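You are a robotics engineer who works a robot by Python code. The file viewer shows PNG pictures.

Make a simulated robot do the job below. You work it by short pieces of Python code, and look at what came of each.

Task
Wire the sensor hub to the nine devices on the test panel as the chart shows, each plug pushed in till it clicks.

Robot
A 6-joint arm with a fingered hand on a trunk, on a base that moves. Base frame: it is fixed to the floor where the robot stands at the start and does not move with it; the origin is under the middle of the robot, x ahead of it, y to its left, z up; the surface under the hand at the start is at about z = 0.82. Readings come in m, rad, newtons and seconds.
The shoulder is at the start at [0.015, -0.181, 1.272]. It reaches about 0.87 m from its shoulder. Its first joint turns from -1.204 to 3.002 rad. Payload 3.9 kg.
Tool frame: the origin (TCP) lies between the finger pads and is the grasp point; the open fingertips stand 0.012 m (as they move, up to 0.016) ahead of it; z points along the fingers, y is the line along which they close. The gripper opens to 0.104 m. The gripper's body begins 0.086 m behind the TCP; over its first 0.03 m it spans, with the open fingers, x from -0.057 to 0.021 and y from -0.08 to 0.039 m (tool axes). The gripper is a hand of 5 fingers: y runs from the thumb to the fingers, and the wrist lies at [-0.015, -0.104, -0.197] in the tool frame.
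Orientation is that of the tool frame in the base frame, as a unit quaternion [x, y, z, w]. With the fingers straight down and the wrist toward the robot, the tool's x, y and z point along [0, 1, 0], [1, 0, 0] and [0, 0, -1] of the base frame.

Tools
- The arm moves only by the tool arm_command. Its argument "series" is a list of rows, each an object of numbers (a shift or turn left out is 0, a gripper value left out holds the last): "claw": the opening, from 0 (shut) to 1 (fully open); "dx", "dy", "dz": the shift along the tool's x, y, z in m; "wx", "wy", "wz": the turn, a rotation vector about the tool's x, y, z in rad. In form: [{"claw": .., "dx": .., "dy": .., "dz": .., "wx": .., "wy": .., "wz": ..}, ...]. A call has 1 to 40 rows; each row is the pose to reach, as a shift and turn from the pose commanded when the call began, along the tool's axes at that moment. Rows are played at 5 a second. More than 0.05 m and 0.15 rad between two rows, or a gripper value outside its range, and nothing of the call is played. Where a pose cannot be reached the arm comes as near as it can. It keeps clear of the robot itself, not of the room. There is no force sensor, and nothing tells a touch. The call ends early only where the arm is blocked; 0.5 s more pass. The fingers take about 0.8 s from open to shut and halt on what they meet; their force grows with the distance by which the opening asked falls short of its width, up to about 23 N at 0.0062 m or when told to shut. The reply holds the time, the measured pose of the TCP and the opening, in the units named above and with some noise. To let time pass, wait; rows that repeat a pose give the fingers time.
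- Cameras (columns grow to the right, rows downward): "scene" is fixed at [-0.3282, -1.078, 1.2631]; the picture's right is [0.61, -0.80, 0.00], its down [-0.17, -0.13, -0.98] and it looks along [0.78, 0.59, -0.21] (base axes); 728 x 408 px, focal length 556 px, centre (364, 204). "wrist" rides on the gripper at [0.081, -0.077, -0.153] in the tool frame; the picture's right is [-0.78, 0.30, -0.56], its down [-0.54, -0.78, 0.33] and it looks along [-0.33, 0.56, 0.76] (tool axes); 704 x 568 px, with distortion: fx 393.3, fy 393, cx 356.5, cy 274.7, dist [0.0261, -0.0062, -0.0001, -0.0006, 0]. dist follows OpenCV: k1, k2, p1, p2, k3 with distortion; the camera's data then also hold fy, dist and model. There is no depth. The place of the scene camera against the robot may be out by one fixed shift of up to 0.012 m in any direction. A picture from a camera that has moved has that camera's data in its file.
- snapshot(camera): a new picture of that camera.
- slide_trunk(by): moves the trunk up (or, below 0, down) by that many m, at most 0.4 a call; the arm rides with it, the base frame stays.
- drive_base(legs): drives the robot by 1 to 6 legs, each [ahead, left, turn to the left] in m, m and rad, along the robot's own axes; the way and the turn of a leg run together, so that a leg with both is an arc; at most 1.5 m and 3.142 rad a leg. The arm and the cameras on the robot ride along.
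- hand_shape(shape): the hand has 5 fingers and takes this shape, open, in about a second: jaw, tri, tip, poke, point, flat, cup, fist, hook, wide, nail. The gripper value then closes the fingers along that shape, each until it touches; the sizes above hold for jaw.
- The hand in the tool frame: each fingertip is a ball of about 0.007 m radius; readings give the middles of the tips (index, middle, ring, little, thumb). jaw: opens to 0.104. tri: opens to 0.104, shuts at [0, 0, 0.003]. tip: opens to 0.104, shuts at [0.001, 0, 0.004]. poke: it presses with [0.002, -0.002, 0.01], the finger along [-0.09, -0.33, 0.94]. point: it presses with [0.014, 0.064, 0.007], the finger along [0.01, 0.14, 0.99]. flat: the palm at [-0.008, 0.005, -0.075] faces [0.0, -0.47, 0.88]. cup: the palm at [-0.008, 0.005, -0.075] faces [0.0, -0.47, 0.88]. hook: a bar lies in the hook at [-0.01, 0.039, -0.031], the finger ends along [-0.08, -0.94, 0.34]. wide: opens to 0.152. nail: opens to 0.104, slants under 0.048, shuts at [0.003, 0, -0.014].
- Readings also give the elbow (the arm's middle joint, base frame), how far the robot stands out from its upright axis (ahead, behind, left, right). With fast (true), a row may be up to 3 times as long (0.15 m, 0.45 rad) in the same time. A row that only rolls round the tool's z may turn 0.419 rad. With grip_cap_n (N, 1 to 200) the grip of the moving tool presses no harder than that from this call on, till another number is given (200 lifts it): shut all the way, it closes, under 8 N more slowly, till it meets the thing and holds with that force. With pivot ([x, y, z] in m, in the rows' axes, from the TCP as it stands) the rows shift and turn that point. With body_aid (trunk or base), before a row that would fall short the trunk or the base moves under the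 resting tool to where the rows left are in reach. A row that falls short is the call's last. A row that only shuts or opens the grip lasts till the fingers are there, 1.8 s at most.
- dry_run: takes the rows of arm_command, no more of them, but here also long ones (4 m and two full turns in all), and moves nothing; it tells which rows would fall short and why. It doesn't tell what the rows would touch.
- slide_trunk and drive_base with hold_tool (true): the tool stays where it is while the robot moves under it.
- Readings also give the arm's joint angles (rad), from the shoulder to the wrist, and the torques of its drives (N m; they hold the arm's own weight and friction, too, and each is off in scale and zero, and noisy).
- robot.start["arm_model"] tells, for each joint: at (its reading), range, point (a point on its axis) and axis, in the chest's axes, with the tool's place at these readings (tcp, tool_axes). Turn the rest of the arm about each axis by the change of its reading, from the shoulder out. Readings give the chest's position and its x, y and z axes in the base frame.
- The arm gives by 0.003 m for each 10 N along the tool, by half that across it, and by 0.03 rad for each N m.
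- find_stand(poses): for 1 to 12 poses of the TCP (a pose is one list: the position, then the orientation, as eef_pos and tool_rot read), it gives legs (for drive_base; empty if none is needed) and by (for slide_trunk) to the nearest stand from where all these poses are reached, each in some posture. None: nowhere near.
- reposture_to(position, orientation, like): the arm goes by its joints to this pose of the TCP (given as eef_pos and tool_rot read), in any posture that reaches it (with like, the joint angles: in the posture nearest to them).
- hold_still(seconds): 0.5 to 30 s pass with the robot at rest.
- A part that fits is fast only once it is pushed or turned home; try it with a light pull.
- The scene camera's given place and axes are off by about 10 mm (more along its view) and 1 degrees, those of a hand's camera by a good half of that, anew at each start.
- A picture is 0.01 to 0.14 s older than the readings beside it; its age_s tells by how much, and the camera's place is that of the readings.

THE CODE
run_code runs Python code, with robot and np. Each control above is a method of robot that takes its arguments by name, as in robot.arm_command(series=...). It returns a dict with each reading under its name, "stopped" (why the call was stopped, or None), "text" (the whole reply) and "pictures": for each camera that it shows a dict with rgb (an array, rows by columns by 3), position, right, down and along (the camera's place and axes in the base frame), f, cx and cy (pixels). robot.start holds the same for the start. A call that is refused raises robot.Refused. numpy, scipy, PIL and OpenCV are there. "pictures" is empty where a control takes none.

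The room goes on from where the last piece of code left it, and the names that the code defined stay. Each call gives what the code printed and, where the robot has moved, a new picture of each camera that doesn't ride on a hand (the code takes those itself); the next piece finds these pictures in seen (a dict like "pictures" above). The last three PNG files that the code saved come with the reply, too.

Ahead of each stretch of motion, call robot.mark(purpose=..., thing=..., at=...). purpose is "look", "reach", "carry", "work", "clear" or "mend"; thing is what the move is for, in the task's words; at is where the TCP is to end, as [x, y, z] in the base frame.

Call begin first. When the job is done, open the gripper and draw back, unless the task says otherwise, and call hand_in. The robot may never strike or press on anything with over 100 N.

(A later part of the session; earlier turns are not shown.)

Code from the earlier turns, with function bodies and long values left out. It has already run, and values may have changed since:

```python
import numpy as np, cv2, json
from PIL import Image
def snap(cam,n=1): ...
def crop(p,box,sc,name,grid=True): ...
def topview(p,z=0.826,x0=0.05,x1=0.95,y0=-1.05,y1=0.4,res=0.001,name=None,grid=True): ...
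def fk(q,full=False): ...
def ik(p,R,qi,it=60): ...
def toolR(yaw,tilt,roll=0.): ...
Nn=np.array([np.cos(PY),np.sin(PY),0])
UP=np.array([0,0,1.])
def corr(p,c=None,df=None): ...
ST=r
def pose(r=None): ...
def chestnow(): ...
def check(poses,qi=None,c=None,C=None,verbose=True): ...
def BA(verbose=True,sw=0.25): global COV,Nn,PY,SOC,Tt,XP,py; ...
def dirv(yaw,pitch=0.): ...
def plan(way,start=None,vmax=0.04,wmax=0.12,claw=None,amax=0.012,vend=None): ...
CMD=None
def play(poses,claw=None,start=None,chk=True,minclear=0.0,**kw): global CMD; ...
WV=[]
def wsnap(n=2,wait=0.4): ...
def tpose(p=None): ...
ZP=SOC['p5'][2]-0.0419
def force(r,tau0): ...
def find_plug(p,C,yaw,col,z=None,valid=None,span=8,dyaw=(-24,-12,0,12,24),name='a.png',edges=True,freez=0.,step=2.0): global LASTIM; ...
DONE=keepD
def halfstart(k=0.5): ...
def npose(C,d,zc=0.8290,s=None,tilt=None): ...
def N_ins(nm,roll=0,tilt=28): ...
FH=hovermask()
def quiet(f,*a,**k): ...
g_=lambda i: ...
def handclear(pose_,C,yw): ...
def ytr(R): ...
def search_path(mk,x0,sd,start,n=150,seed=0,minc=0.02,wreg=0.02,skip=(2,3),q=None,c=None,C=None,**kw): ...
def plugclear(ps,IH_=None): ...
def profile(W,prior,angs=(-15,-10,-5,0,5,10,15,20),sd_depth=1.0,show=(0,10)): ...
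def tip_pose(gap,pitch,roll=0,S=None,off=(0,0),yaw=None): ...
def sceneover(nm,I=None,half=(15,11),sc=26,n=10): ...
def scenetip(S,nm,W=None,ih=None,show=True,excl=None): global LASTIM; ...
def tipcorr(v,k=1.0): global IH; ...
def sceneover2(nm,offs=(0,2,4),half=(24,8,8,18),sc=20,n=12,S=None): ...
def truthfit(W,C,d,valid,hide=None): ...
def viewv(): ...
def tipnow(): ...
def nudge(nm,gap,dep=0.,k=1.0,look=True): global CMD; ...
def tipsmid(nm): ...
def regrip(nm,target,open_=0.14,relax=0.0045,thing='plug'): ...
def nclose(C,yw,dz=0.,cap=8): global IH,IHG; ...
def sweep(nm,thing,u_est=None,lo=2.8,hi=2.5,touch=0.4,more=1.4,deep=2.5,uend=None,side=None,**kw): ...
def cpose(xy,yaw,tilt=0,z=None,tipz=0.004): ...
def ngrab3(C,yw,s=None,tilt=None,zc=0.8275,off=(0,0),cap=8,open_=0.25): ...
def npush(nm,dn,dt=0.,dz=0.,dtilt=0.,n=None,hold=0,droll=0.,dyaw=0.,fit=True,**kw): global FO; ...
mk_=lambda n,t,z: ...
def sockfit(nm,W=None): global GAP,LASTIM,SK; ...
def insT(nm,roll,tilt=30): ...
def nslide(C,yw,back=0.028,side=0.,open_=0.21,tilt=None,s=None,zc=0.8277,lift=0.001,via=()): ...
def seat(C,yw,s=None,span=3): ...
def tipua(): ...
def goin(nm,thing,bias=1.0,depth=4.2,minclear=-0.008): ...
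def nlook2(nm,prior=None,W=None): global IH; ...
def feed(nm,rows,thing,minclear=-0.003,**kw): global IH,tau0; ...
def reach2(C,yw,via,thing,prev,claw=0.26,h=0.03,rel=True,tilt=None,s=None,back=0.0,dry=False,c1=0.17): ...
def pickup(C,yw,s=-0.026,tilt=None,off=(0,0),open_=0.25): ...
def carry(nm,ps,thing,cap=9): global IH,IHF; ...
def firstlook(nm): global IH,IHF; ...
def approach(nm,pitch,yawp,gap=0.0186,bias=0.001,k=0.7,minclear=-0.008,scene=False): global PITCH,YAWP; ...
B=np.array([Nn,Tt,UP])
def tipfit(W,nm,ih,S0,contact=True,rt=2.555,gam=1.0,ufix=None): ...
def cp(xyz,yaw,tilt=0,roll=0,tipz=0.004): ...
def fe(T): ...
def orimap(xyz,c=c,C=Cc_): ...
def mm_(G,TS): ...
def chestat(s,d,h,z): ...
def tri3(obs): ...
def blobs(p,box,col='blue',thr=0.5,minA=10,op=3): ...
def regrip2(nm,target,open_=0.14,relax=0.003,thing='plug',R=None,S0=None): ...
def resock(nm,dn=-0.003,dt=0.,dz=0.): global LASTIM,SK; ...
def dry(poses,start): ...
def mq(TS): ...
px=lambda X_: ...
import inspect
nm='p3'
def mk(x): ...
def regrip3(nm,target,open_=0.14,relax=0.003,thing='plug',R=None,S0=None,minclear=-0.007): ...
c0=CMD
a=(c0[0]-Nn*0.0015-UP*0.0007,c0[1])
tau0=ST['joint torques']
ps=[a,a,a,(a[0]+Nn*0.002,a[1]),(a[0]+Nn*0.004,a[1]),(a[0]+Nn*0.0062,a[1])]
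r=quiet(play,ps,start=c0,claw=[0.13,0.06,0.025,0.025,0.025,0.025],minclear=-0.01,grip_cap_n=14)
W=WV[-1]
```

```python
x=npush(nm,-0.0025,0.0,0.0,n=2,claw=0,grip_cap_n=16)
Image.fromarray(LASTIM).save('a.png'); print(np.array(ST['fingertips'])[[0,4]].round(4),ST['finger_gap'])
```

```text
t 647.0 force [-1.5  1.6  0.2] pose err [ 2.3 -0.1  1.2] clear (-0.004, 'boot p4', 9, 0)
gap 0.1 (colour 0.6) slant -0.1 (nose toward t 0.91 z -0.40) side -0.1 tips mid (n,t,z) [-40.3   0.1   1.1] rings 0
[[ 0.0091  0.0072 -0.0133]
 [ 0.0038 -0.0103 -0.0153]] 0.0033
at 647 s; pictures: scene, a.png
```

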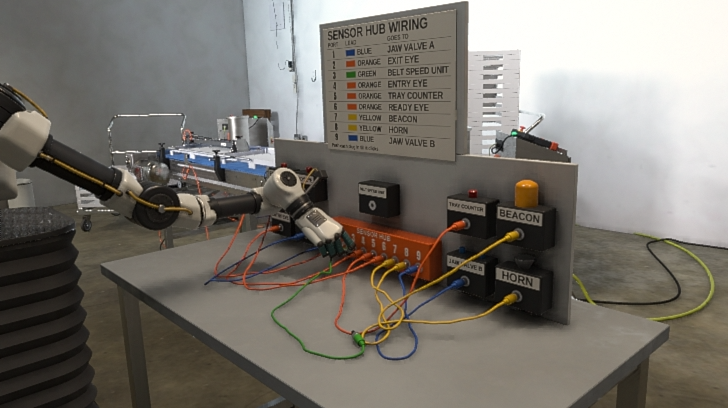

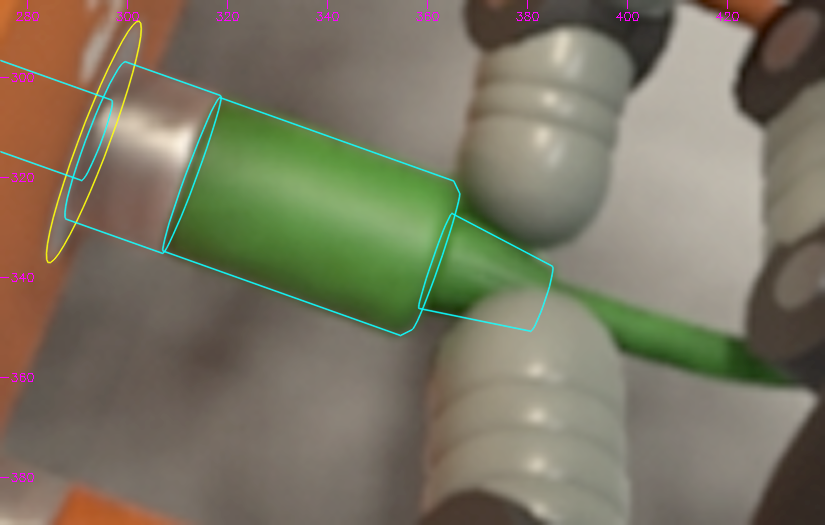

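```python
DONE.append('p3')
S=snap('scene',12); Image.fromarray((255*(crop(S,(255,270,435,380),6,None)/255.)**0.75).astype(np.uint8)).save('s.png')
W=wsnap(n=6,wait=0); Image.fromarray((255*(crop(W,(564,50,704,240),6,None)/255.)**0.8).astype(np.uint8)).save('a.png')
```

```text
at 647 s; pictures: s.png, a.png
```

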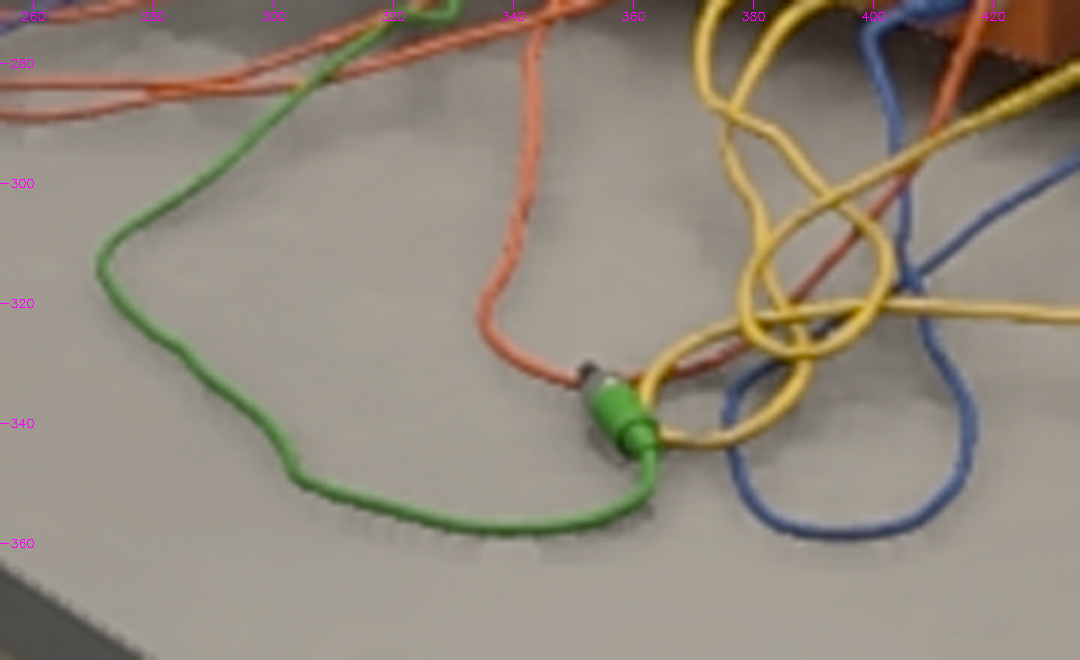

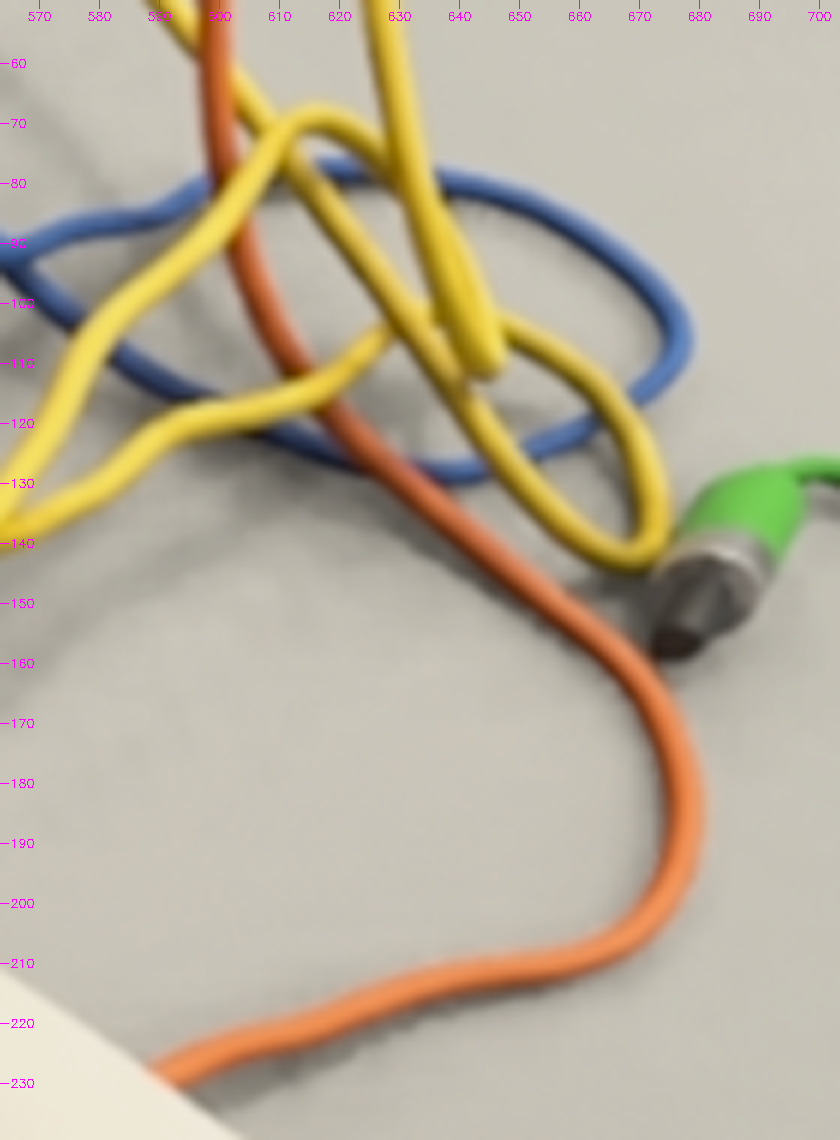

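```python
qs=corr(S); qw=corr(W)
print('body',tri3([(qs,(357.3,336.8)),(qw,(686.5,135.5))]))
print('tip',tri3([(qs,(352.4,331)),(qw,(676,157))]))
for a,b in [((362,337),(666,142)),((363.5,341.5),(672,137)),((372,343),(668,118)),((366,329),(654,134))]:
    print('yellow',tri3([(qs,a),(qw,b)]))
Cg,yg=find_plug(S,np.array([0.392,-0.504,ZP]),56,'green',edges=False,name='b.png')
Image.fromarray(topview(qs,z=0.825,x0=0.2,x1=0.75,y0=-0.75,y1=-0.15,res=0.0006)).save('t.png')
```

```text
body (array([ 0.383 , -0.5178,  0.8328]), [1.6, 1.6])
tip (array([ 0.4012, -0.4897,  0.829 ]), [0.6, 0.6])
yellow (array([ 0.3987, -0.5144,  0.825 ]), [0.3, 0.3])
yellow (array([ 0.3876, -0.5262,  0.824 ]), [0.4, 0.4])
yellow (array([ 0.3872, -0.5475,  0.8278]), [2.3, 2.3])
yellow (array([ 0.4182, -0.5101,  0.832 ]), [1.2, 1.2])
plug at [ 0.3919 -0.503   0.8287] yaw 57.1 shift [0.3 0.8]
at 647 s; pictures: b.png, t.png
```

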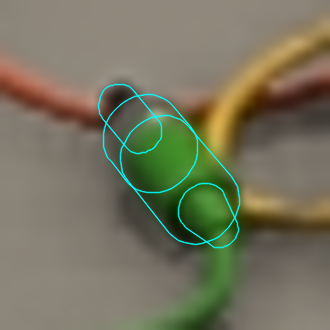

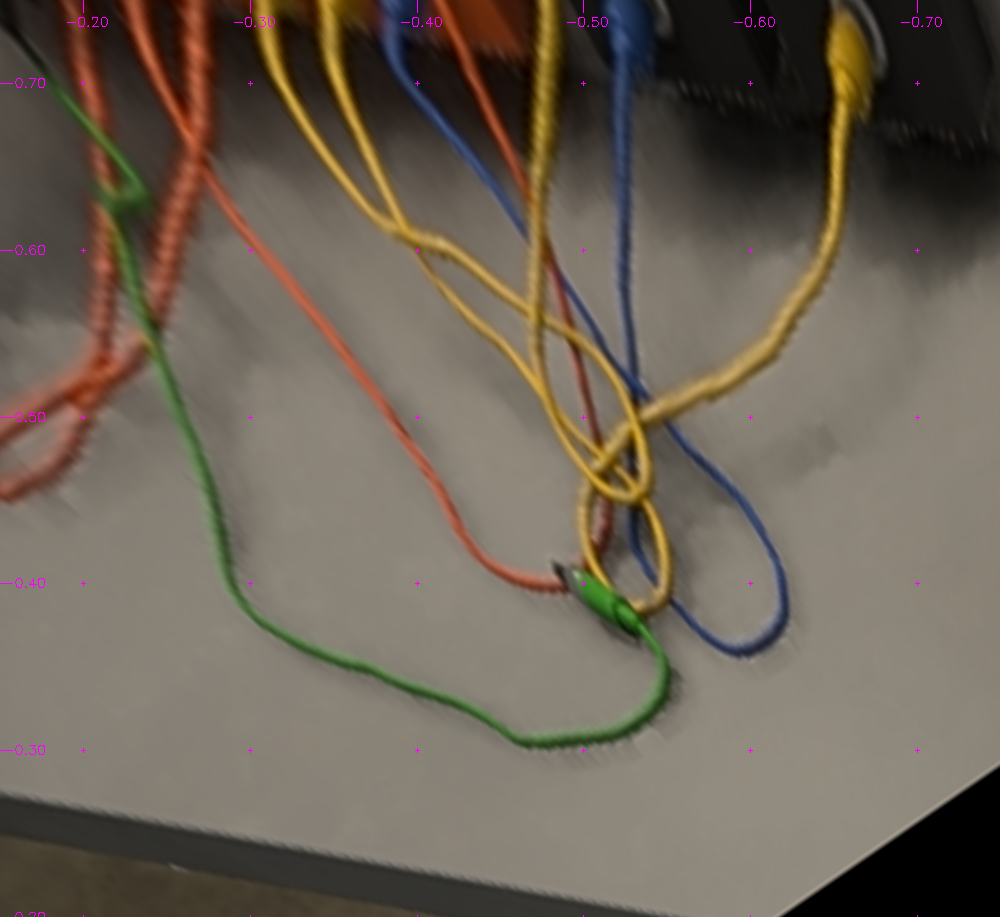

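```python
for a,b in [((388,328),(644,111)),((378,318),(637,98)),((402,314),(630,76)),((388,333),(655,106)),((392,303),(628,65))]:
    print('yellow2',tri3([(qs,a),(qw,b)]))
dg=dirv(np.radians(yg)); lf=np.cross(UP,dg); gp,gR=npose(Cg,dg); e=gp-dg*0.024+lf*0.005
c0=CMD; a=(c0[0]+Nn*0.003,c0[1]); first=(a[0]-Nn*0.015-a[1][:,2]*0.035,a[1])
def mk(x):
    return [first,(np.array(x[0:3]),toolR(*x[3:6])),(np.array(x[6:9]),toolR(*x[9:12])),(e+UP*0.07-dg*0.004+lf*0.01,toolR(yg+x[12],29,x[13])),(e+UP*0.032,gR)]
x0=[0.55,-0.27,0.925,25,27,12, 0.43,-0.41,0.92,62,28,12,3,4]
sd=[0.02,0.02,0.006,10,3,5,0.02,0.02,0.006,8,3,5,3,3]
ps,x=search_path(mk,x0,sd,a,n=240,minc=0.02,skip=(4,2),vmax=0.04,wmax=0.14,vend=0.009)
q=np.array(ST['joint angles']); c,C=chestnow()
for p,R in ps:
    q,_=ik(C.T@(p-c),C.T@R,q); print(p.round(3),ytr(R).round(0),q.round(2))
```

```text
yellow2 (array([ 0.4266, -0.5444,  0.8366]), [6.2, 6.2])
yellow2 (array([ 0.4439, -0.5238,  0.8493]), [5.6, 5.6])
yellow2 (array([ 0.4532, -0.5584,  0.8568]), [5.4, 5.4])
yellow2 (array([ 0.411 , -0.5562,  0.8365]), [5.3, 5.3])
yellow2 (array([ 0.47  , -0.5337,  0.8707]), [2.4, 2.4])
cost 1.32 [ 0.559 -0.271  0.926 32.773 26.78  14.141  0.437 -0.42   0.917 62.277 26.728 13.309  2.     3.981] 20 rows
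{'err': 0.0001, 'margin': 0.37, 'sv': 0.031, 'jump': 0.2, 'clear': (0.005, 'boot p4', 9, 0), 'q': array([ 0.39,  1.06,  0.  ,  0.78,  1.65, -1.  , -0.33])}
[ 0.66  -0.245  0.863] [-12.  25.   2.] [ 0.84 -0.03  0.    0.78 -0.7  -1.27  1.89]
[ 0.645 -0.243  0.879] [-12.  25.   2.] [ 0.78 -0.03  0.    0.95 -0.68 -1.36  1.82]
[ 0.63  -0.245  0.89 ] [-7. 25.  3.] [ 0.71 -0.    0.    1.12 -0.59 -1.4   1.67]
[ 0.616 -0.25   0.897] [ 0. 24.  5.] [ 0.66  0.05  0.    1.27 -0.44 -1.42  1.5 ]
[ 0.603 -0.255  0.904] [ 8. 24.  7.] [ 0.61  0.11  0.    1.39 -0.28 -1.45  1.36]
[ 0.59 -0.26  0.91] [15. 25. 10.] [ 0.58  0.19  0.    1.49 -0.1  -1.48  1.25]
[ 0.577 -0.265  0.917] [23. 25. 12.] [ 0.55  0.28  0.    1.56  0.09 -1.51  1.15]
[ 0.562 -0.274  0.922] [30. 26. 13.] [ 0.52  0.39  0.    1.61  0.29 -1.51  1.08]
[ 0.542 -0.292  0.924] [36. 27. 14.] [ 0.48  0.52  0.    1.63  0.49 -1.49  1.  ]
[ 0.519 -0.32   0.923] [42. 27. 14.] [ 0.43  0.66  0.    1.62  0.69 -1.42  0.91]
[ 0.495 -0.35   0.921] [48. 27. 14.] [ 0.39  0.8   0.    1.57  0.88 -1.35  0.78]
[ 0.471 -0.379  0.92 ] [54. 27. 14.] [ 0.37  0.9   0.    1.49  1.06 -1.29  0.61]
[ 0.447 -0.409  0.917] [59. 27. 13.] [ 0.36  0.98  0.    1.4   1.22 -1.26  0.42]
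[ 0.424 -0.439  0.912] [61. 27. 12.] [ 0.34  1.05  0.    1.3   1.34 -1.21  0.27]
[ 0.402 -0.469  0.904] [61. 28.  9.] [ 0.29  1.11  0.    1.21  1.46 -1.14  0.14]
[ 0.38  -0.499  0.896] [60. 28.  7.] [ 0.28  1.14  0.    1.09  1.57 -1.09 -0.  ]
[ 0.36  -0.526  0.888] [59. 29.  5.] [ 0.33  1.14  0.    0.93  1.64 -1.09 -0.16]
[ 0.357 -0.536  0.872] [58. 29.  3.] [ 0.37  1.11  0.    0.84  1.65 -1.07 -0.25]
[ 0.361 -0.537  0.856] [58. 29.  1.] [ 0.38  1.08  0.    0.8   1.65 -1.02 -0.3 ]
[ 0.364 -0.538  0.848] [57. 29.  0.] [ 0.39  1.06  0.    0.78  1.65 -1.   -0.33]
at 647 s; pictures: none, as the robot has not moved
```

```python
g0=npose(Cg,dg,zc=0.828)
check(ps+[(e+UP*0.0,gR),g0])
q=np.array(ST['joint angles'])
for p,R in ps+[(e,gR),g0]:
    q,_=ik(C.T@(p-c),C.T@R,q); pc,Rc,pts,axs=fk(q,True); print(q.round(2),np.linalg.svd(np.r_[np.cross(axs,pc-pts).T,0.3*axs.T],compute_uv=False)[-1].round(3))
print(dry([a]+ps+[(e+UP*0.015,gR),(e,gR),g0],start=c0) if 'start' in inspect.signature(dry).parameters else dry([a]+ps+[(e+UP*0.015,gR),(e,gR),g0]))
```

```text
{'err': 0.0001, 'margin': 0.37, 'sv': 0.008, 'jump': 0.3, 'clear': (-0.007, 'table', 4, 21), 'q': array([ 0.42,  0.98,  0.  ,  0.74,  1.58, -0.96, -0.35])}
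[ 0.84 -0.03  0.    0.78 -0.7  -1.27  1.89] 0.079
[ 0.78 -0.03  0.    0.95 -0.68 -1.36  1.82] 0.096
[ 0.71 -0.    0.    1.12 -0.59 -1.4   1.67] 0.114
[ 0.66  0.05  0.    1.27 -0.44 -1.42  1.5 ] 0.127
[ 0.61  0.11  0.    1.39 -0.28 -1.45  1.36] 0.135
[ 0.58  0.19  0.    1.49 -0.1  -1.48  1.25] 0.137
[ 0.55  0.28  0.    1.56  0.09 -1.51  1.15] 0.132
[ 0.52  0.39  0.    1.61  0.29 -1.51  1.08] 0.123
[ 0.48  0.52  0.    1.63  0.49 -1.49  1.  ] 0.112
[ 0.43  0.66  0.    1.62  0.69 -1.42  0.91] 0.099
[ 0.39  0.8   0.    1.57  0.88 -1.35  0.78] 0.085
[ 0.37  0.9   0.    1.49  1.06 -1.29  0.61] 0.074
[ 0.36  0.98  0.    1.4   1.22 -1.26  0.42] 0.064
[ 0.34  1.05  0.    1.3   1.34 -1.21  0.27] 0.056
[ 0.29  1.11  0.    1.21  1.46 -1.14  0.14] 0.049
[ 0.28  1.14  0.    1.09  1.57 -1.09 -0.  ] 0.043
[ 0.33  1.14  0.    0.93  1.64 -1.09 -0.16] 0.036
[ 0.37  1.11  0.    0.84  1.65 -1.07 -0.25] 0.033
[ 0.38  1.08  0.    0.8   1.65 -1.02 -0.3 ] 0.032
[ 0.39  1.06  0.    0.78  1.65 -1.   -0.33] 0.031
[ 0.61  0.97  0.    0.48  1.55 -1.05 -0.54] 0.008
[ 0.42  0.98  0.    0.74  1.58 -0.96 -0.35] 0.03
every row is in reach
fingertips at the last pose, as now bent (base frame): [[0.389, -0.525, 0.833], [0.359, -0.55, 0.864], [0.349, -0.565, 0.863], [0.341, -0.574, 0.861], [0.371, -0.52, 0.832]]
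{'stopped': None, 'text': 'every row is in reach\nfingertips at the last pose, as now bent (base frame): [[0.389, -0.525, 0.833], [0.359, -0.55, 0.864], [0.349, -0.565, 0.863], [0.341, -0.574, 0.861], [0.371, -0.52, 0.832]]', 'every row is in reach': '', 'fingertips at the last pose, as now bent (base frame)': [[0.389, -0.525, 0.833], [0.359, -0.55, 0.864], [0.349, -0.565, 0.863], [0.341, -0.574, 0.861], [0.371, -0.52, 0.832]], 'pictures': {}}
at 647 s; pictures: scene
```

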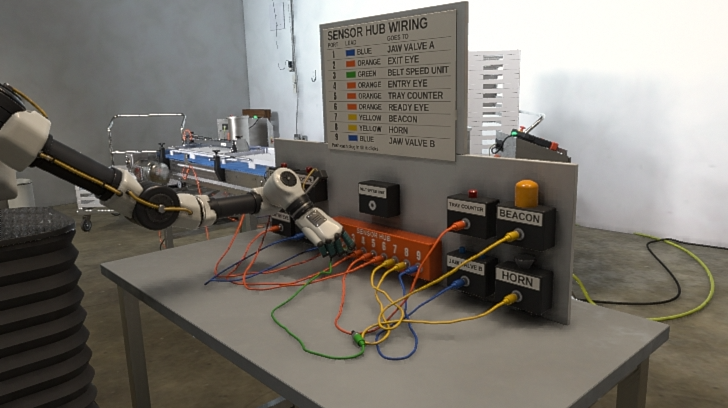

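```python
def svat(p,R,q0,c_,C_):
    q,er=ik(C_.T@(p-c_),C_.T@R,np.array(q0,float)); pc,Rc,pts,axs=fk(q,True); return round(er,4),np.linalg.svd(np.r_[np.cross(axs,pc-pts).T,0.3*axs.T],compute_uv=False)[-1].round(3),q.round(2)
q0=[0.39,1.06,0,0.78,1.65,-1,-0.33]
for tl in (29,27,25,23):
    for bk in (0,0.018,0.024):
        g_,R_=npose(Cg,dg,tilt=tl,zc=0.828); p_=g_-dg*bk+lf*(0.005 if bk else 0)
        print(tl,bk,svat(p_,R_,q0,c,C),check([(p_,R_)],qi=np.array(q0,float),verbose=False)['clear'])
for dz in (-0.02,-0.04):
    g_,R_=npose(Cg,dg,tilt=27,zc=0.828); print(dz,svat(g_-dg*0.024+lf*0.005,R_,q0,c+UP*dz,C))
print(c,C)
```

```text
29 0 (np.float64(0.2143), np.float64(0.061), array([ 0.9 ,  0.  ,  0.  ,  0.03,  2.63, -1.29, -2.02])) (0.07, 'table', 4, 0)
29 0.018 (np.float64(0.2465), np.float64(0.058), array([-0.59,  0.85,  0.  ,  0.03,  1.94,  0.28, -0.15])) (-0.016, 'table', 2, 0)
29 0.024 (np.float64(0.2557), np.float64(0.057), array([-0.59,  0.84,  0.  ,  0.03,  1.92,  0.3 , -0.13])) (-0.016, 'table', 2, 0)
27 0 (np.float64(0.2024), np.float64(0.062), array([ 0.91, -0.  ,  0.  ,  0.03,  2.56, -1.27, -1.97])) (0.068, 'table', 4, 0)
27 0.018 (np.float64(0.2373), np.float64(0.058), array([-0.57,  0.84,  0.  ,  0.03,  1.93,  0.23, -0.18])) (-0.016, 'table', 2, 0)
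27 0.024 (np.float64(0.2466), np.float64(0.057), array([-0.57,  0.84,  0.  ,  0.03,  1.91,  0.25, -0.16])) (-0.016, 'table', 2, 0)
25 0 (np.float64(0.191), np.float64(0.062), array([ 0.91, -0.01,  0.  ,  0.03,  2.49, -1.27, -1.93])) (0.065, 'table', 11, 0)
25 0.018 (np.float64(0.2277), np.float64(0.058), array([-0.55,  0.84,  0.  ,  0.03,  1.93,  0.19, -0.21])) (-0.016, 'table', 2, 0)
25 0.024 (np.float64(0.2371), np.float64(0.057), array([-0.55,  0.83,  0.  ,  0.03,  1.91,  0.2 , -0.19])) (-0.016, 'table', 2, 0)
23 0 (np.float64(0.1801), np.float64(0.063), array([ 0.91, -0.02,  0.  ,  0.03,  2.42, -1.26, -1.89])) (0.063, 'table', 11, 0)
23 0.018 (np.float64(0.2177), np.float64(0.058), array([-0.53,  0.84,  0.  ,  0.03,  1.93,  0.14, -0.25])) (-0.016, 'table', 5, 0)
23 0.024 (np.float64(0.2273), np.float64(0.057), array([-0.53,  0.83,  0.  ,  0.03,  1.9 ,  0.15, -0.22])) (-0.016, 'table', 5, 0)
-0.02 (np.float64(0.2379), np.float64(0.05), array([-0.47,  0.78,  0.  ,  0.03,  1.76,  0.21, -0.1 ]))
-0.04 (np.float64(0.1972), np.float64(0.048), array([ 0.83,  0.13,  0.  ,  0.03,  2.73, -1.28, -2.  ]))
[0.028  0.1765 1.2371] [[ 0.9856  0.1645  0.0391]
 [-0.1643  0.9864 -0.0089]
 [-0.04    0.0024  0.9992]]
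at 647 s; pictures: none, as the robot has not moved
```

```python
q0=np.array(robot.start['arm_model']['at'])
c_,C_=chestnow(); p_,R_=fk(np.array(ST['joint angles'])); print('model vs reading',((c_+C_@p_-pose()[0])*1e3).round(1))
qq0=[0.39,1.06,0,0.78,1.65,-1,-0.33]
for tl in (29,27,25,23):
    for bk in (0,0.018,0.024):
        g_,R_=npose(Cg,dg,tilt=tl,zc=0.828); p_=g_-dg*bk+lf*(0.005 if bk else 0)
        print(tl,bk,svat(p_,R_,qq0,c_,C_),check([(p_,R_)],qi=np.array(qq0,float),verbose=False)['clear'])
for dz in (-0.02,-0.04):
    g_,R_=npose(Cg,dg,tilt=27,zc=0.828); print(dz,svat(g_-dg*0.024+lf*0.005,R_,qq0,c_+UP*dz,C_))
```

```text
model vs reading [0.3 3.  4.1]
29 0 (np.float64(0.0), np.float64(0.03), array([ 0.42,  0.98,  0.  ,  0.74,  1.58, -0.96, -0.35])) (-0.007, 'table', 4, 0)
29 0.018 (np.float64(0.0), np.float64(0.018), array([ 0.51,  0.98,  0.  ,  0.6 ,  1.59, -1.01, -0.46])) (-0.007, 'table', 4, 0)
29 0.024 (np.float64(0.0001), np.float64(0.005), array([ 0.64,  0.96,  0.  ,  0.45,  1.54, -1.05, -0.56])) (-0.007, 'table', 4, 0)
27 0 (np.float64(0.0), np.float64(0.035), array([ 0.38,  0.98,  0.  ,  0.81,  1.55, -0.93, -0.3 ])) (-0.006, 'table', 4, 0)
27 0.018 (np.float64(0.0), np.float64(0.027), array([ 0.44,  0.99,  0.  ,  0.7 ,  1.58, -0.97, -0.39])) (-0.006, 'table', 4, 0)
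27 0.024 (np.float64(0.0001), np.float64(0.021), array([ 0.49,  0.99,  0.  ,  0.63,  1.56, -1.  , -0.44])) (-0.006, 'table', 4, 0)
25 0 (np.float64(0.0), np.float64(0.039), array([ 0.34,  0.99,  0.  ,  0.87,  1.52, -0.91, -0.25])) (-0.005, 'table', 4, 0)
25 0.018 (np.float64(0.0001), np.float64(0.033), array([ 0.38,  1.  ,  0.  ,  0.78,  1.55, -0.94, -0.34])) (-0.005, 'table', 4, 0)
25 0.024 (np.float64(0.0), np.float64(0.028), array([ 0.42,  1.  ,  0.  ,  0.72,  1.55, -0.96, -0.38])) (-0.005, 'table', 4, 0)
23 0 (np.float64(0.0), np.float64(0.043), array([ 0.3 ,  0.99,  0.  ,  0.92,  1.47, -0.88, -0.21])) (-0.004, 'table', 4, 0)
23 0.018 (np.float64(0.0), np.float64(0.037), array([ 0.33,  1.01,  0.  ,  0.84,  1.52, -0.91, -0.29])) (-0.004, 'table', 4, 0)
23 0.024 (np.float64(0.0001), np.float64(0.034), array([ 0.37,  1.  ,  0.  ,  0.8 ,  1.52, -0.92, -0.33])) (-0.004, 'table', 4, 0)
-0.02 (np.float64(0.0), np.float64(0.031), array([ 0.39,  1.04,  0.  ,  0.77,  1.61, -0.98, -0.34]))
-0.04 (np.float64(0.0), np.float64(0.036), array([ 0.32,  1.09,  0.  ,  0.87,  1.64, -0.96, -0.26]))
at 647 s; pictures: none, as the robot has not moved
```

```python
qp=np.array(ST['joint angles'])
print(list(SOC))
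for tl in (20,23,26,29):
    for rl in (0,8,14):
        o=check(N_ins('BELT',rl,tl),qi=qp,verbose=False); print(tl,rl,o)
```

```text
['p1', 'p2', 'p3', 'p4', 'p5', 'p6', 'p7', 'p8', 'p9', 'ENTRY', 'A', 'B', 'HORN', 'EXIT', 'READY', 'BELT', 'TRAY', 'BEACON']
20 0 {'err': 0.0, 'margin': 0.47, 'sv': 0.051, 'jump': 0.48, 'clear': (0.009, 'BELT', 9, 1), 'q': array([ 1.16,  0.09,  0.  ,  0.55, -0.61, -1.34,  1.68])}
20 8 {'err': 0.0001, 'margin': 0.41, 'sv': 0.048, 'jump': 0.5, 'clear': (0.009, 'BELT', 9, 1), 'q': array([ 1.19,  0.12,  0.  ,  0.54, -0.45, -1.36,  1.64])}
20 14 {'err': 0.0001, 'margin': 0.37, 'sv': 0.043, 'jump': 0.52, 'clear': (0.009, 'BELT', 9, 1), 'q': array([ 1.22,  0.15,  0.  ,  0.53, -0.33, -1.38,  1.62])}
23 0 {'err': 0.0, 'margin': 0.49, 'sv': 0.062, 'jump': 0.44, 'clear': (0.01, 'BELT', 9, 1), 'q': array([ 1.1 ,  0.09,  0.  ,  0.64, -0.6 , -1.33,  1.69])}
23 8 {'err': 0.0001, 'margin': 0.43, 'sv': 0.06, 'jump': 0.45, 'clear': (0.01, 'BELT', 9, 1), 'q': array([ 1.13,  0.12,  0.  ,  0.65, -0.44, -1.37,  1.66])}
23 14 {'err': 0.0, 'margin': 0.39, 'sv': 0.056, 'jump': 0.46, 'clear': (0.01, 'BELT', 9, 1), 'q': array([ 1.16,  0.15,  0.  ,  0.64, -0.32, -1.39,  1.64])}
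26 0 {'err': 0.0, 'margin': 0.49, 'sv': 0.071, 'jump': 0.41, 'clear': (0.01, 'BELT', 9, 1), 'q': array([ 1.06,  0.09,  0.  ,  0.72, -0.6 , -1.31,  1.7 ])}
26 8 {'err': 0.0, 'margin': 0.46, 'sv': 0.069, 'jump': 0.41, 'clear': (0.01, 'BELT', 9, 1), 'q': array([ 1.08,  0.12,  0.  ,  0.73, -0.44, -1.36,  1.68])}
26 14 {'err': 0.0, 'margin': 0.42, 'sv': 0.067, 'jump': 0.42, 'clear': (0.01, 'BELT', 9, 1), 'q': array([ 1.11,  0.15,  0.  ,  0.73, -0.32, -1.39,  1.67])}
29 0 {'err': 0.0001, 'margin': 0.49, 'sv': 0.078, 'jump': 0.38, 'clear': (0.01, 'BELT', 9, 1), 'q': array([ 1.01,  0.09,  0.  ,  0.79, -0.6 , -1.29,  1.72])}
29 8 {'err': 0.0, 'margin': 0.49, 'sv': 0.077, 'jump': 0.39, 'clear': (0.01, 'BELT', 9, 1), 'q': array([ 1.04,  0.12,  0.  ,  0.81, -0.43, -1.34,  1.7 ])}
29 14 {'err': 0.0, 'margin': 0.44, 'sv': 0.075, 'jump': 0.39, 'clear': (0.01, 'BELT', 9, 1), 'q': array([ 1.06,  0.15,  0.  ,  0.81, -0.31, -1.37,  1.69])}
at 647 s; pictures: none, as the robot has not moved
```

```python
gp,gR=npose(Cg,dg,tilt=24.5); eh=gp-dg*0.022+lf*0.005
c0=CMD; a=(c0[0]+Nn*0.002,c0[1]); first=(a[0]-Nn*0.015-a[1][:,2]*0.035,a[1])
def mk(x):
    return [first,(np.array(x[0:3]),toolR(*x[3:6])),(np.array(x[6:9]),toolR(*x[9:12])),(eh+UP*0.07-dg*0.002+lf*0.008,toolR(yg+x[12],24.5,x[13])),(eh+UP*0.03,gR)]
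x0=[0.559,-0.271,0.926,32,26,13, 0.435,-0.42,0.917,58,25,11,1,3]
sd=[0.02,0.02,0.006,10,3,5,0.02,0.02,0.006,8,3,5,3,3]
ps,x=search_path(mk,x0,sd,a,n=160,minc=0.02,skip=(4,2),vmax=0.04,wmax=0.14,vend=0.009)
robot.mark(purpose='reach',thing='other green plug',at=npose(Cg,dg,tilt=27)[0].tolist())
r=play([a,a]+ps,start=c0,claw=[0.12,0.13,0.14,0.16,0.2]+[0.21]*(len(ps)-3),minclear=-0.01,grip_cap_n=12)
W=wsnap(n=4,wait=0.2); Image.fromarray(W['rgb']).save('w.png')
Cg,yg=find_plug(W,Cg,yg,'green',valid=FH,span=6,dyaw=(-8,0,8))
Image.fromarray(topview(corr(W),z=0.825,x0=0.32,x1=0.48,y0=-0.60,y1=-0.44,res=0.0002)).save('t.png')
```

```text
cost 0.93 [ 0.559 -0.276  0.925 32.738 25.498 13.963  0.443 -0.42   0.917 59.883 24.281 11.     0.149  2.886] 20 rows
{'err': 0.0001, 'margin': 0.37, 'sv': 0.039, 'jump': 0.19, 'clear': (0.006, 'boot p4', 9, 0), 'q': array([ 0.28,  1.08,  0.  ,  0.92,  1.59, -0.92, -0.23])}
t 652.4 pos [ 0.3653 -0.5394  0.8472] err mm [ 1.1 -2.7  2. ] mrad [5. 3. 8.] gap 0.0219
plug at [ 0.3923 -0.5034  0.8287] yaw 56.6 shift [ 0.1 -0.3] n 110 med 0.18
at 652 s; pictures: scene, w.png, a.png, t.png
```

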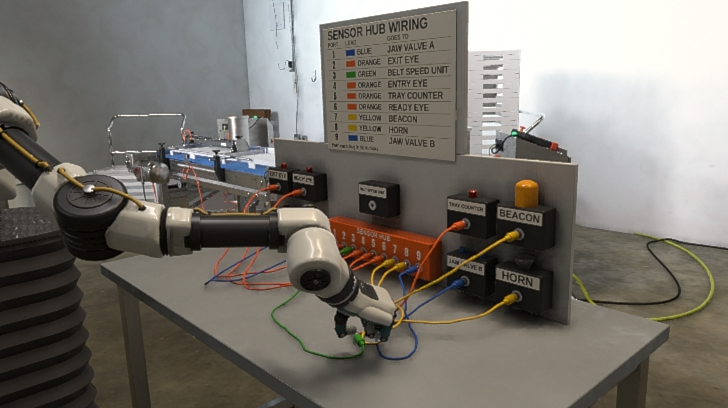

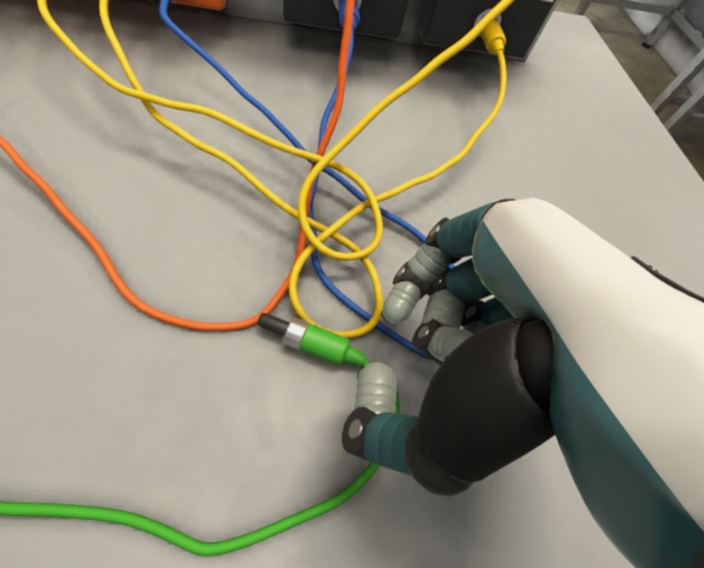

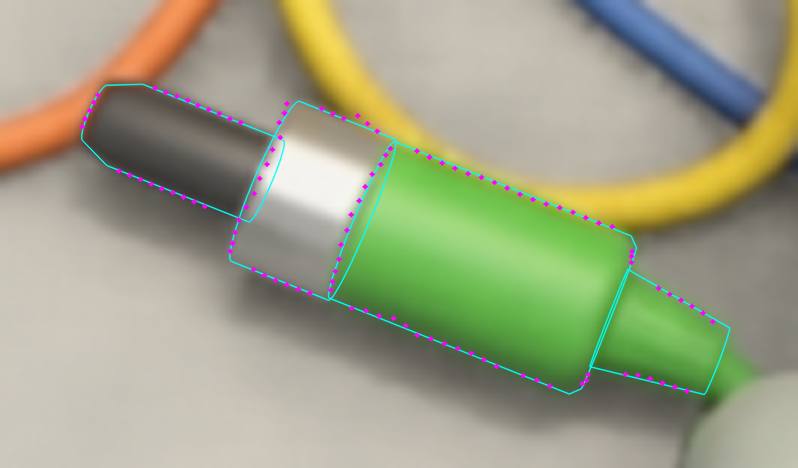

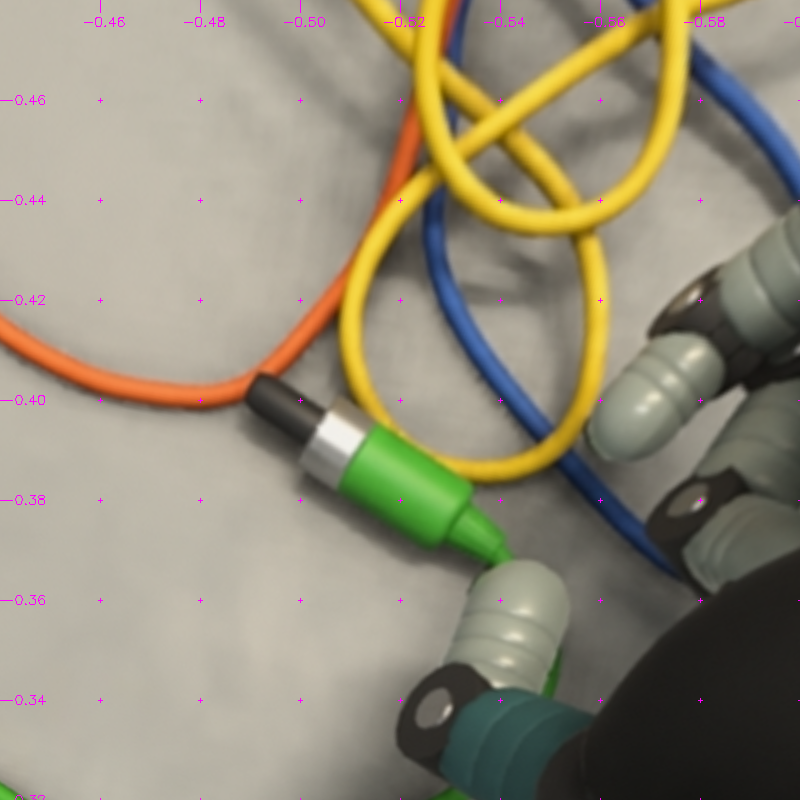

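```python
dg=dirv(np.radians(yg)); lf=np.cross(UP,dg)
b0,bR=npose(Cg,dg,zc=0.8279,tilt=24.5); b0=b0-dg*0.0215+lf*0.005
g1,g1R=npose(Cg,dg,zc=0.8279,tilt=25.5); g1=g1-dg*0.010+lf*0.003
gp,gR=npose(Cg,dg,zc=0.8279,tilt=27,s=-0.026); gp=gp+lf*0.0028
st=halfstart(0.5)
ps=plan([(b0+UP*0.012,bR),(b0+UP*0.0006,bR)],start=st,vmax=0.012,wmax=0.1,amax=0.008,vend=0.005)
ps+=plan([(g1+UP*0.0004,g1R),(gp,gR)],start=ps[-1],vmax=0.007,amax=0.005,vend=0.004)
check(ps)
r=play(ps,start=st,claw=0.21,minclear=-0.014); W=wsnap(wait=0.2); print(len(ps),'rows; pos err',((tpose()[0]-CMD[0])*1e3).round(1),'tips',(np.array(r['fingertips'])*1e3).round(0).tolist())
Cc,yc,zt=seat(Cg,yg,s=-0.026)
Image.fromarray(LASTIM).save('a.png'); Image.fromarray(crop(W,(230,220,470,420),4,None)).save('w.png')
```

```text
{'err': 0.0001, 'margin': 0.76, 'sv': 0.033, 'jump': 0.04, 'clear': (-0.006, 'table', 4, 6), 'q': array([ 0.35,  0.99,  0.  ,  0.85,  1.55, -0.91, -0.26])}
t 654.4 pos [ 0.3765 -0.522   0.8176] err mm [-1.7 -2.3  3.3] mrad [-8.  1.  6.] gap 0.0218
8 rows; pos err [ 0.8 -2.7  0.8] tips [[2.0, 19.0, -14.0], [-10.0, -4.0, -47.0], [-25.0, -8.0, -56.0], [-36.0, -8.0, -63.0], [2.0, -18.0, -15.0]]
plug at [ 0.3955 -0.5072  0.8287] yaw 51.1 shift [ 1.6 -2.6] inliers 37
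plug - pinch (tool) [0.3 2.9 0.2] tips z [0.8285 0.8298] hand yaw 56.9
at 655 s; pictures: scene, a.png, w.png
```

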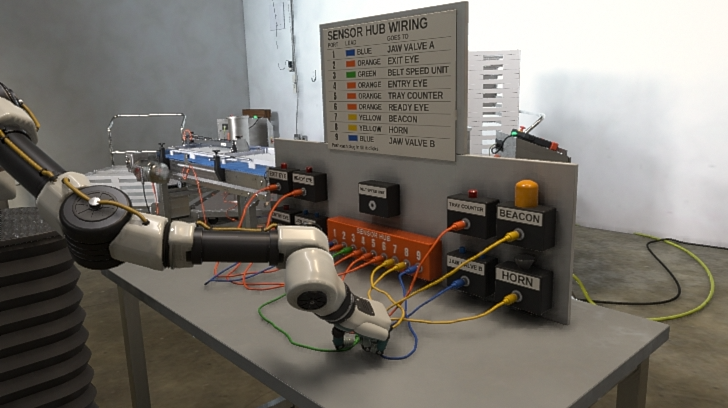

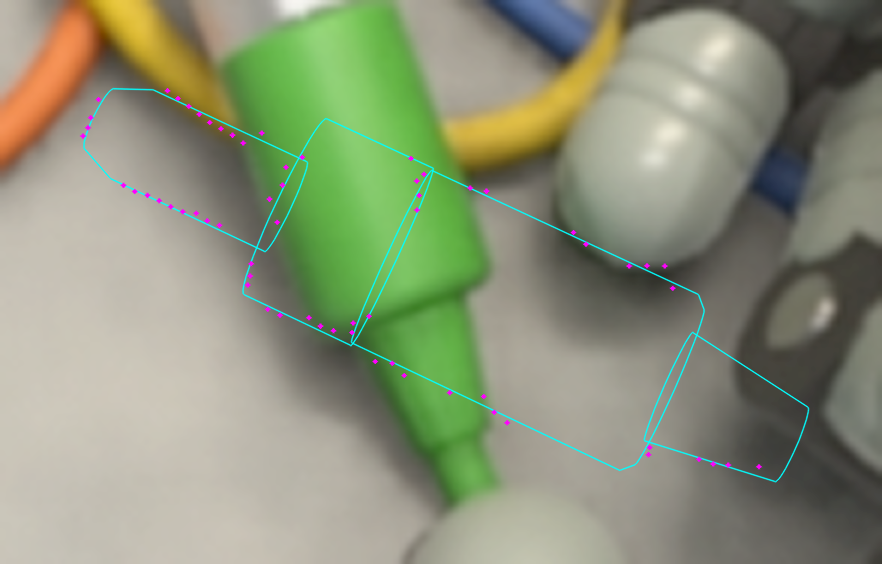

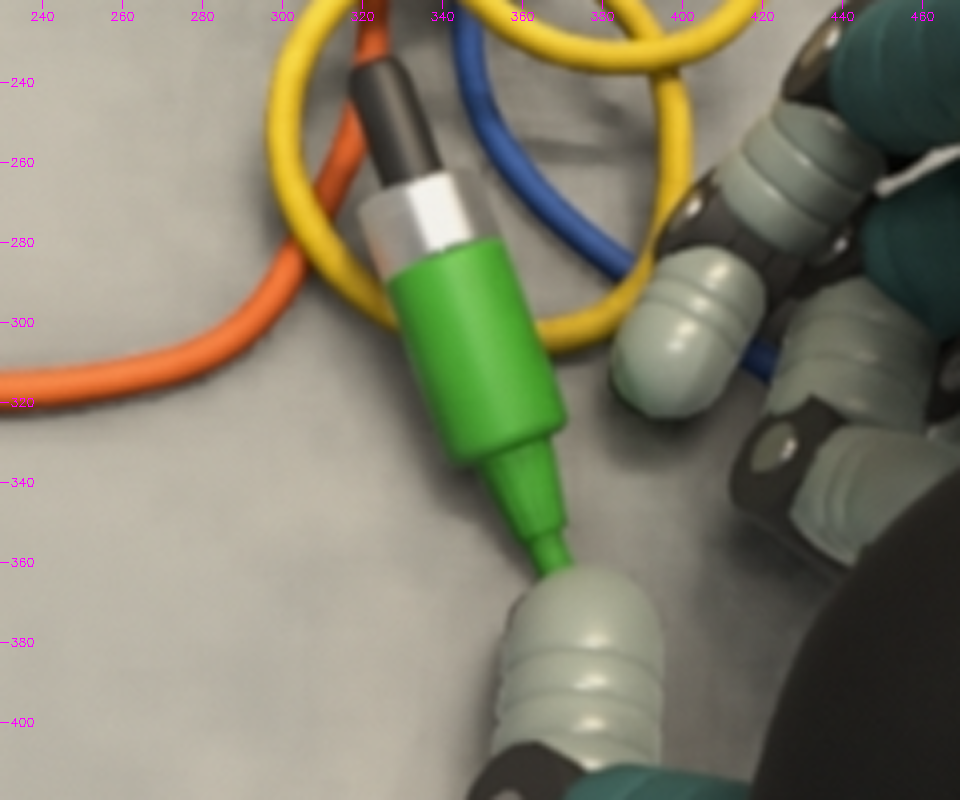

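```python
W=wsnap(n=4,wait=0); Image.fromarray(W['rgb']).save('w.png')
S=snap('scene',12); Image.fromarray((255*(crop(S,(295,295,415,375),9,None)/255.)**0.7).astype(np.uint8)).save('s.png')
Image.fromarray(topview(corr(W),z=0.827,x0=0.28,x1=0.48,y0=-0.60,y1=-0.40,res=0.00025)).save('t.png')
P,R=tpose(); print((P+np.array(ST['fingertips'])@R.T).round(4))
```

```text
[[ 0.3923 -0.5359  0.8284]
 [ 0.3598 -0.545   0.8528]
 [ 0.3465 -0.5576  0.854 ]
 [ 0.3398 -0.5683  0.855 ]
 [ 0.3616 -0.5166  0.8297]]
at 655 s; pictures: w.png, s.png, t.png
```

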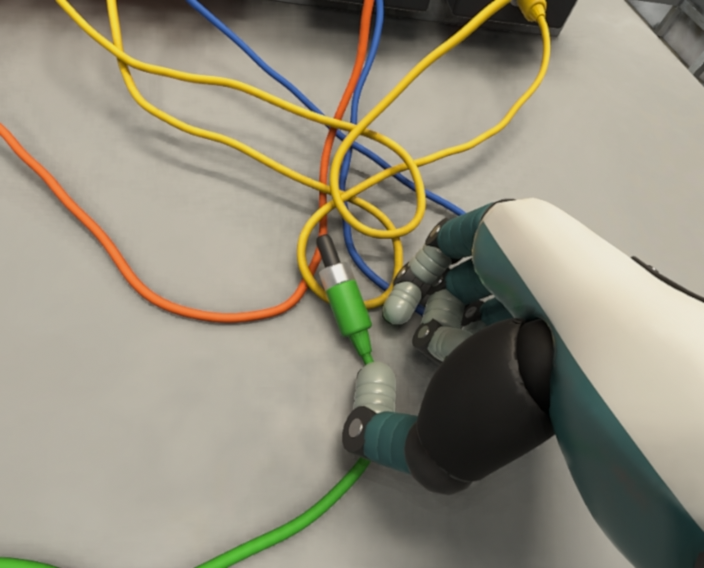

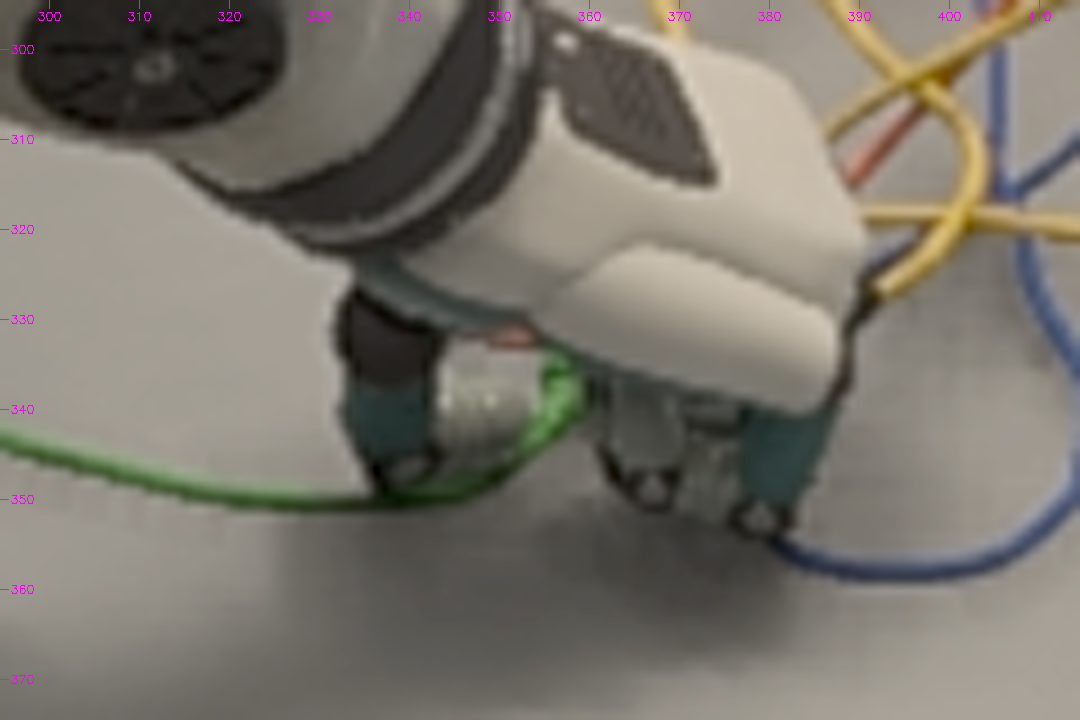

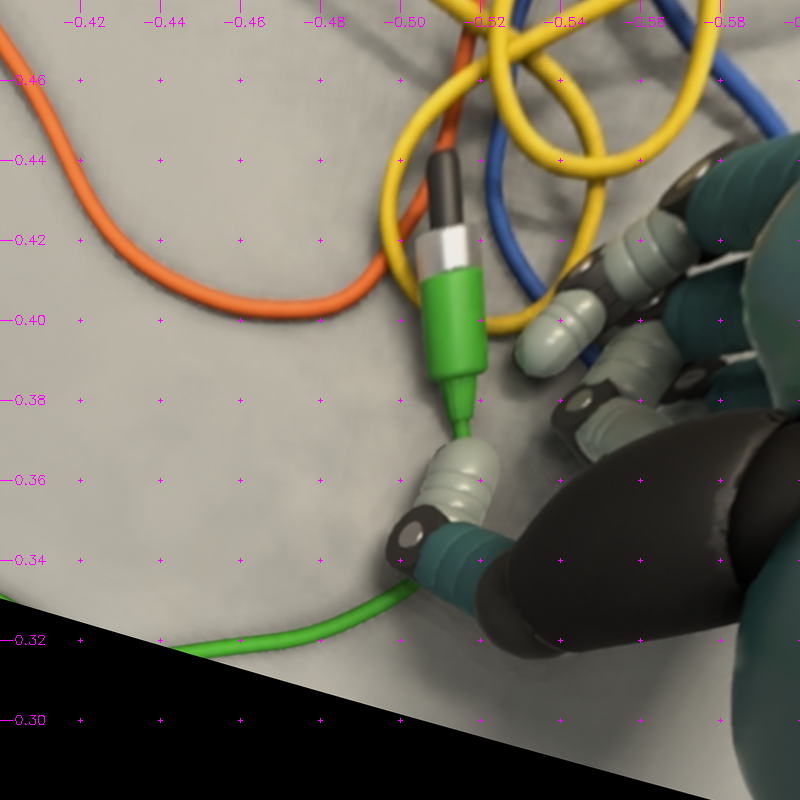

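```python
c0=CMD; tg=(c0[0]+np.array([-0.042,0.017,-0.0003]),c0[1])
ps=plan([tg],start=c0,vmax=0.01,amax=0.005,vend=0.005); check(ps)
robot.mark(purpose='mend',thing='green plug off the yellow loop',at=tg[0].tolist())
r=play(ps,start=c0,minclear=-0.014); W=wsnap(n=3,wait=0.2); Image.fromarray(W['rgb']).save('w.png')
Image.fromarray(topview(corr(W),z=0.827,x0=0.26,x1=0.46,y0=-0.60,y1=-0.40,res=0.00025)).save('t.png')
```

```text
{'err': 0.0, 'margin': 0.85, 'sv': 0.04, 'jump': 0.08, 'clear': (-0.007, 'table', 4, 1), 'q': array([-0.04,  1.16,  0.  ,  1.12,  1.83, -0.72, -0.19])}
t 656.3 pos [ 0.3356 -0.504   0.8165] err mm [-0.6 -1.3  2.5] mrad [-10.  -0.   7.] gap 0.0227
at 656 s; pictures: scene, w.png, t.png
```

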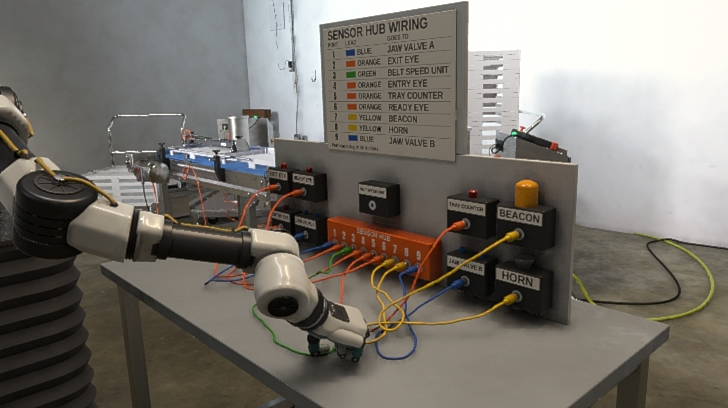

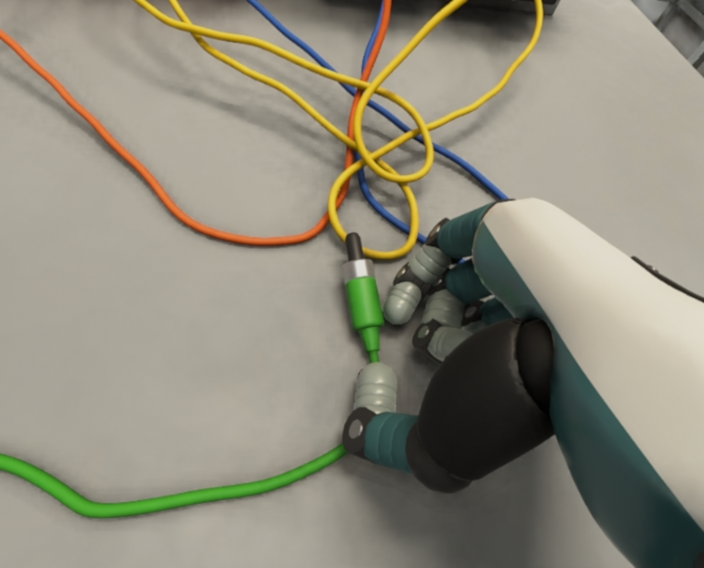

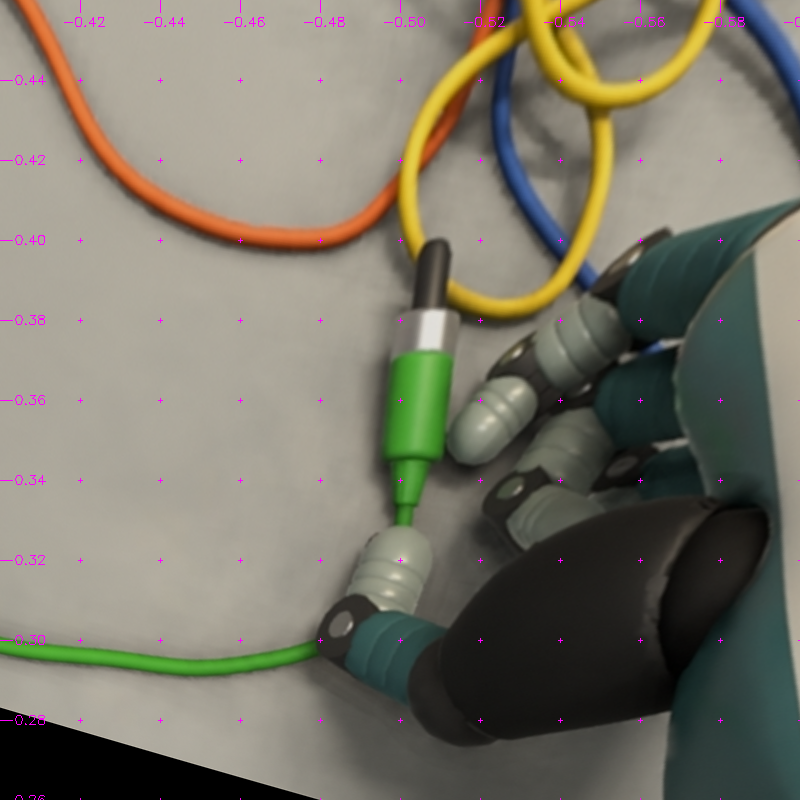

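```python
c0=CMD; t1=(c0[0]+np.array([-0.016,0.004,0]),c0[1]); t2=(t1[0]+np.array([0.002,0.0,0.014]),c0[1]); t3=(t1[0]+np.array([0.008,0.004,0.034]),toolR(46,27))
ps=plan([t1],start=c0,vmax=0.008,amax=0.005,vend=0.004); ps+=plan([t2,t3],start=ps[-1],vmax=0.014,amax=0.005,wmax=0.1,vend=0.007); check(ps)
r=play(ps,start=c0,minclear=-0.014); W=wsnap(n=3,wait=0.3); Image.fromarray(W['rgb']).save('w.png')
Image.fromarray(topview(corr(W),z=0.827,x0=0.24,x1=0.44,y0=-0.58,y1=-0.38,res=0.00025)).save('t.png')
```

```text
{'err': 0.0001, 'margin': 0.41, 'sv': 0.009, 'jump': 0.25, 'clear': (-0.007, 'table', 4, 0), 'q': array([-0.62,  1.6 ,  0.  ,  1.37,  2.46, -0.21, -0.13])}
t 658.6 pos [ 0.3291 -0.4977  0.8485] err mm [ 0.9 -3.   0.5] mrad [-1. -1.  4.] gap 0.0227
at 659 s; pictures: scene, w.png, t.png
```

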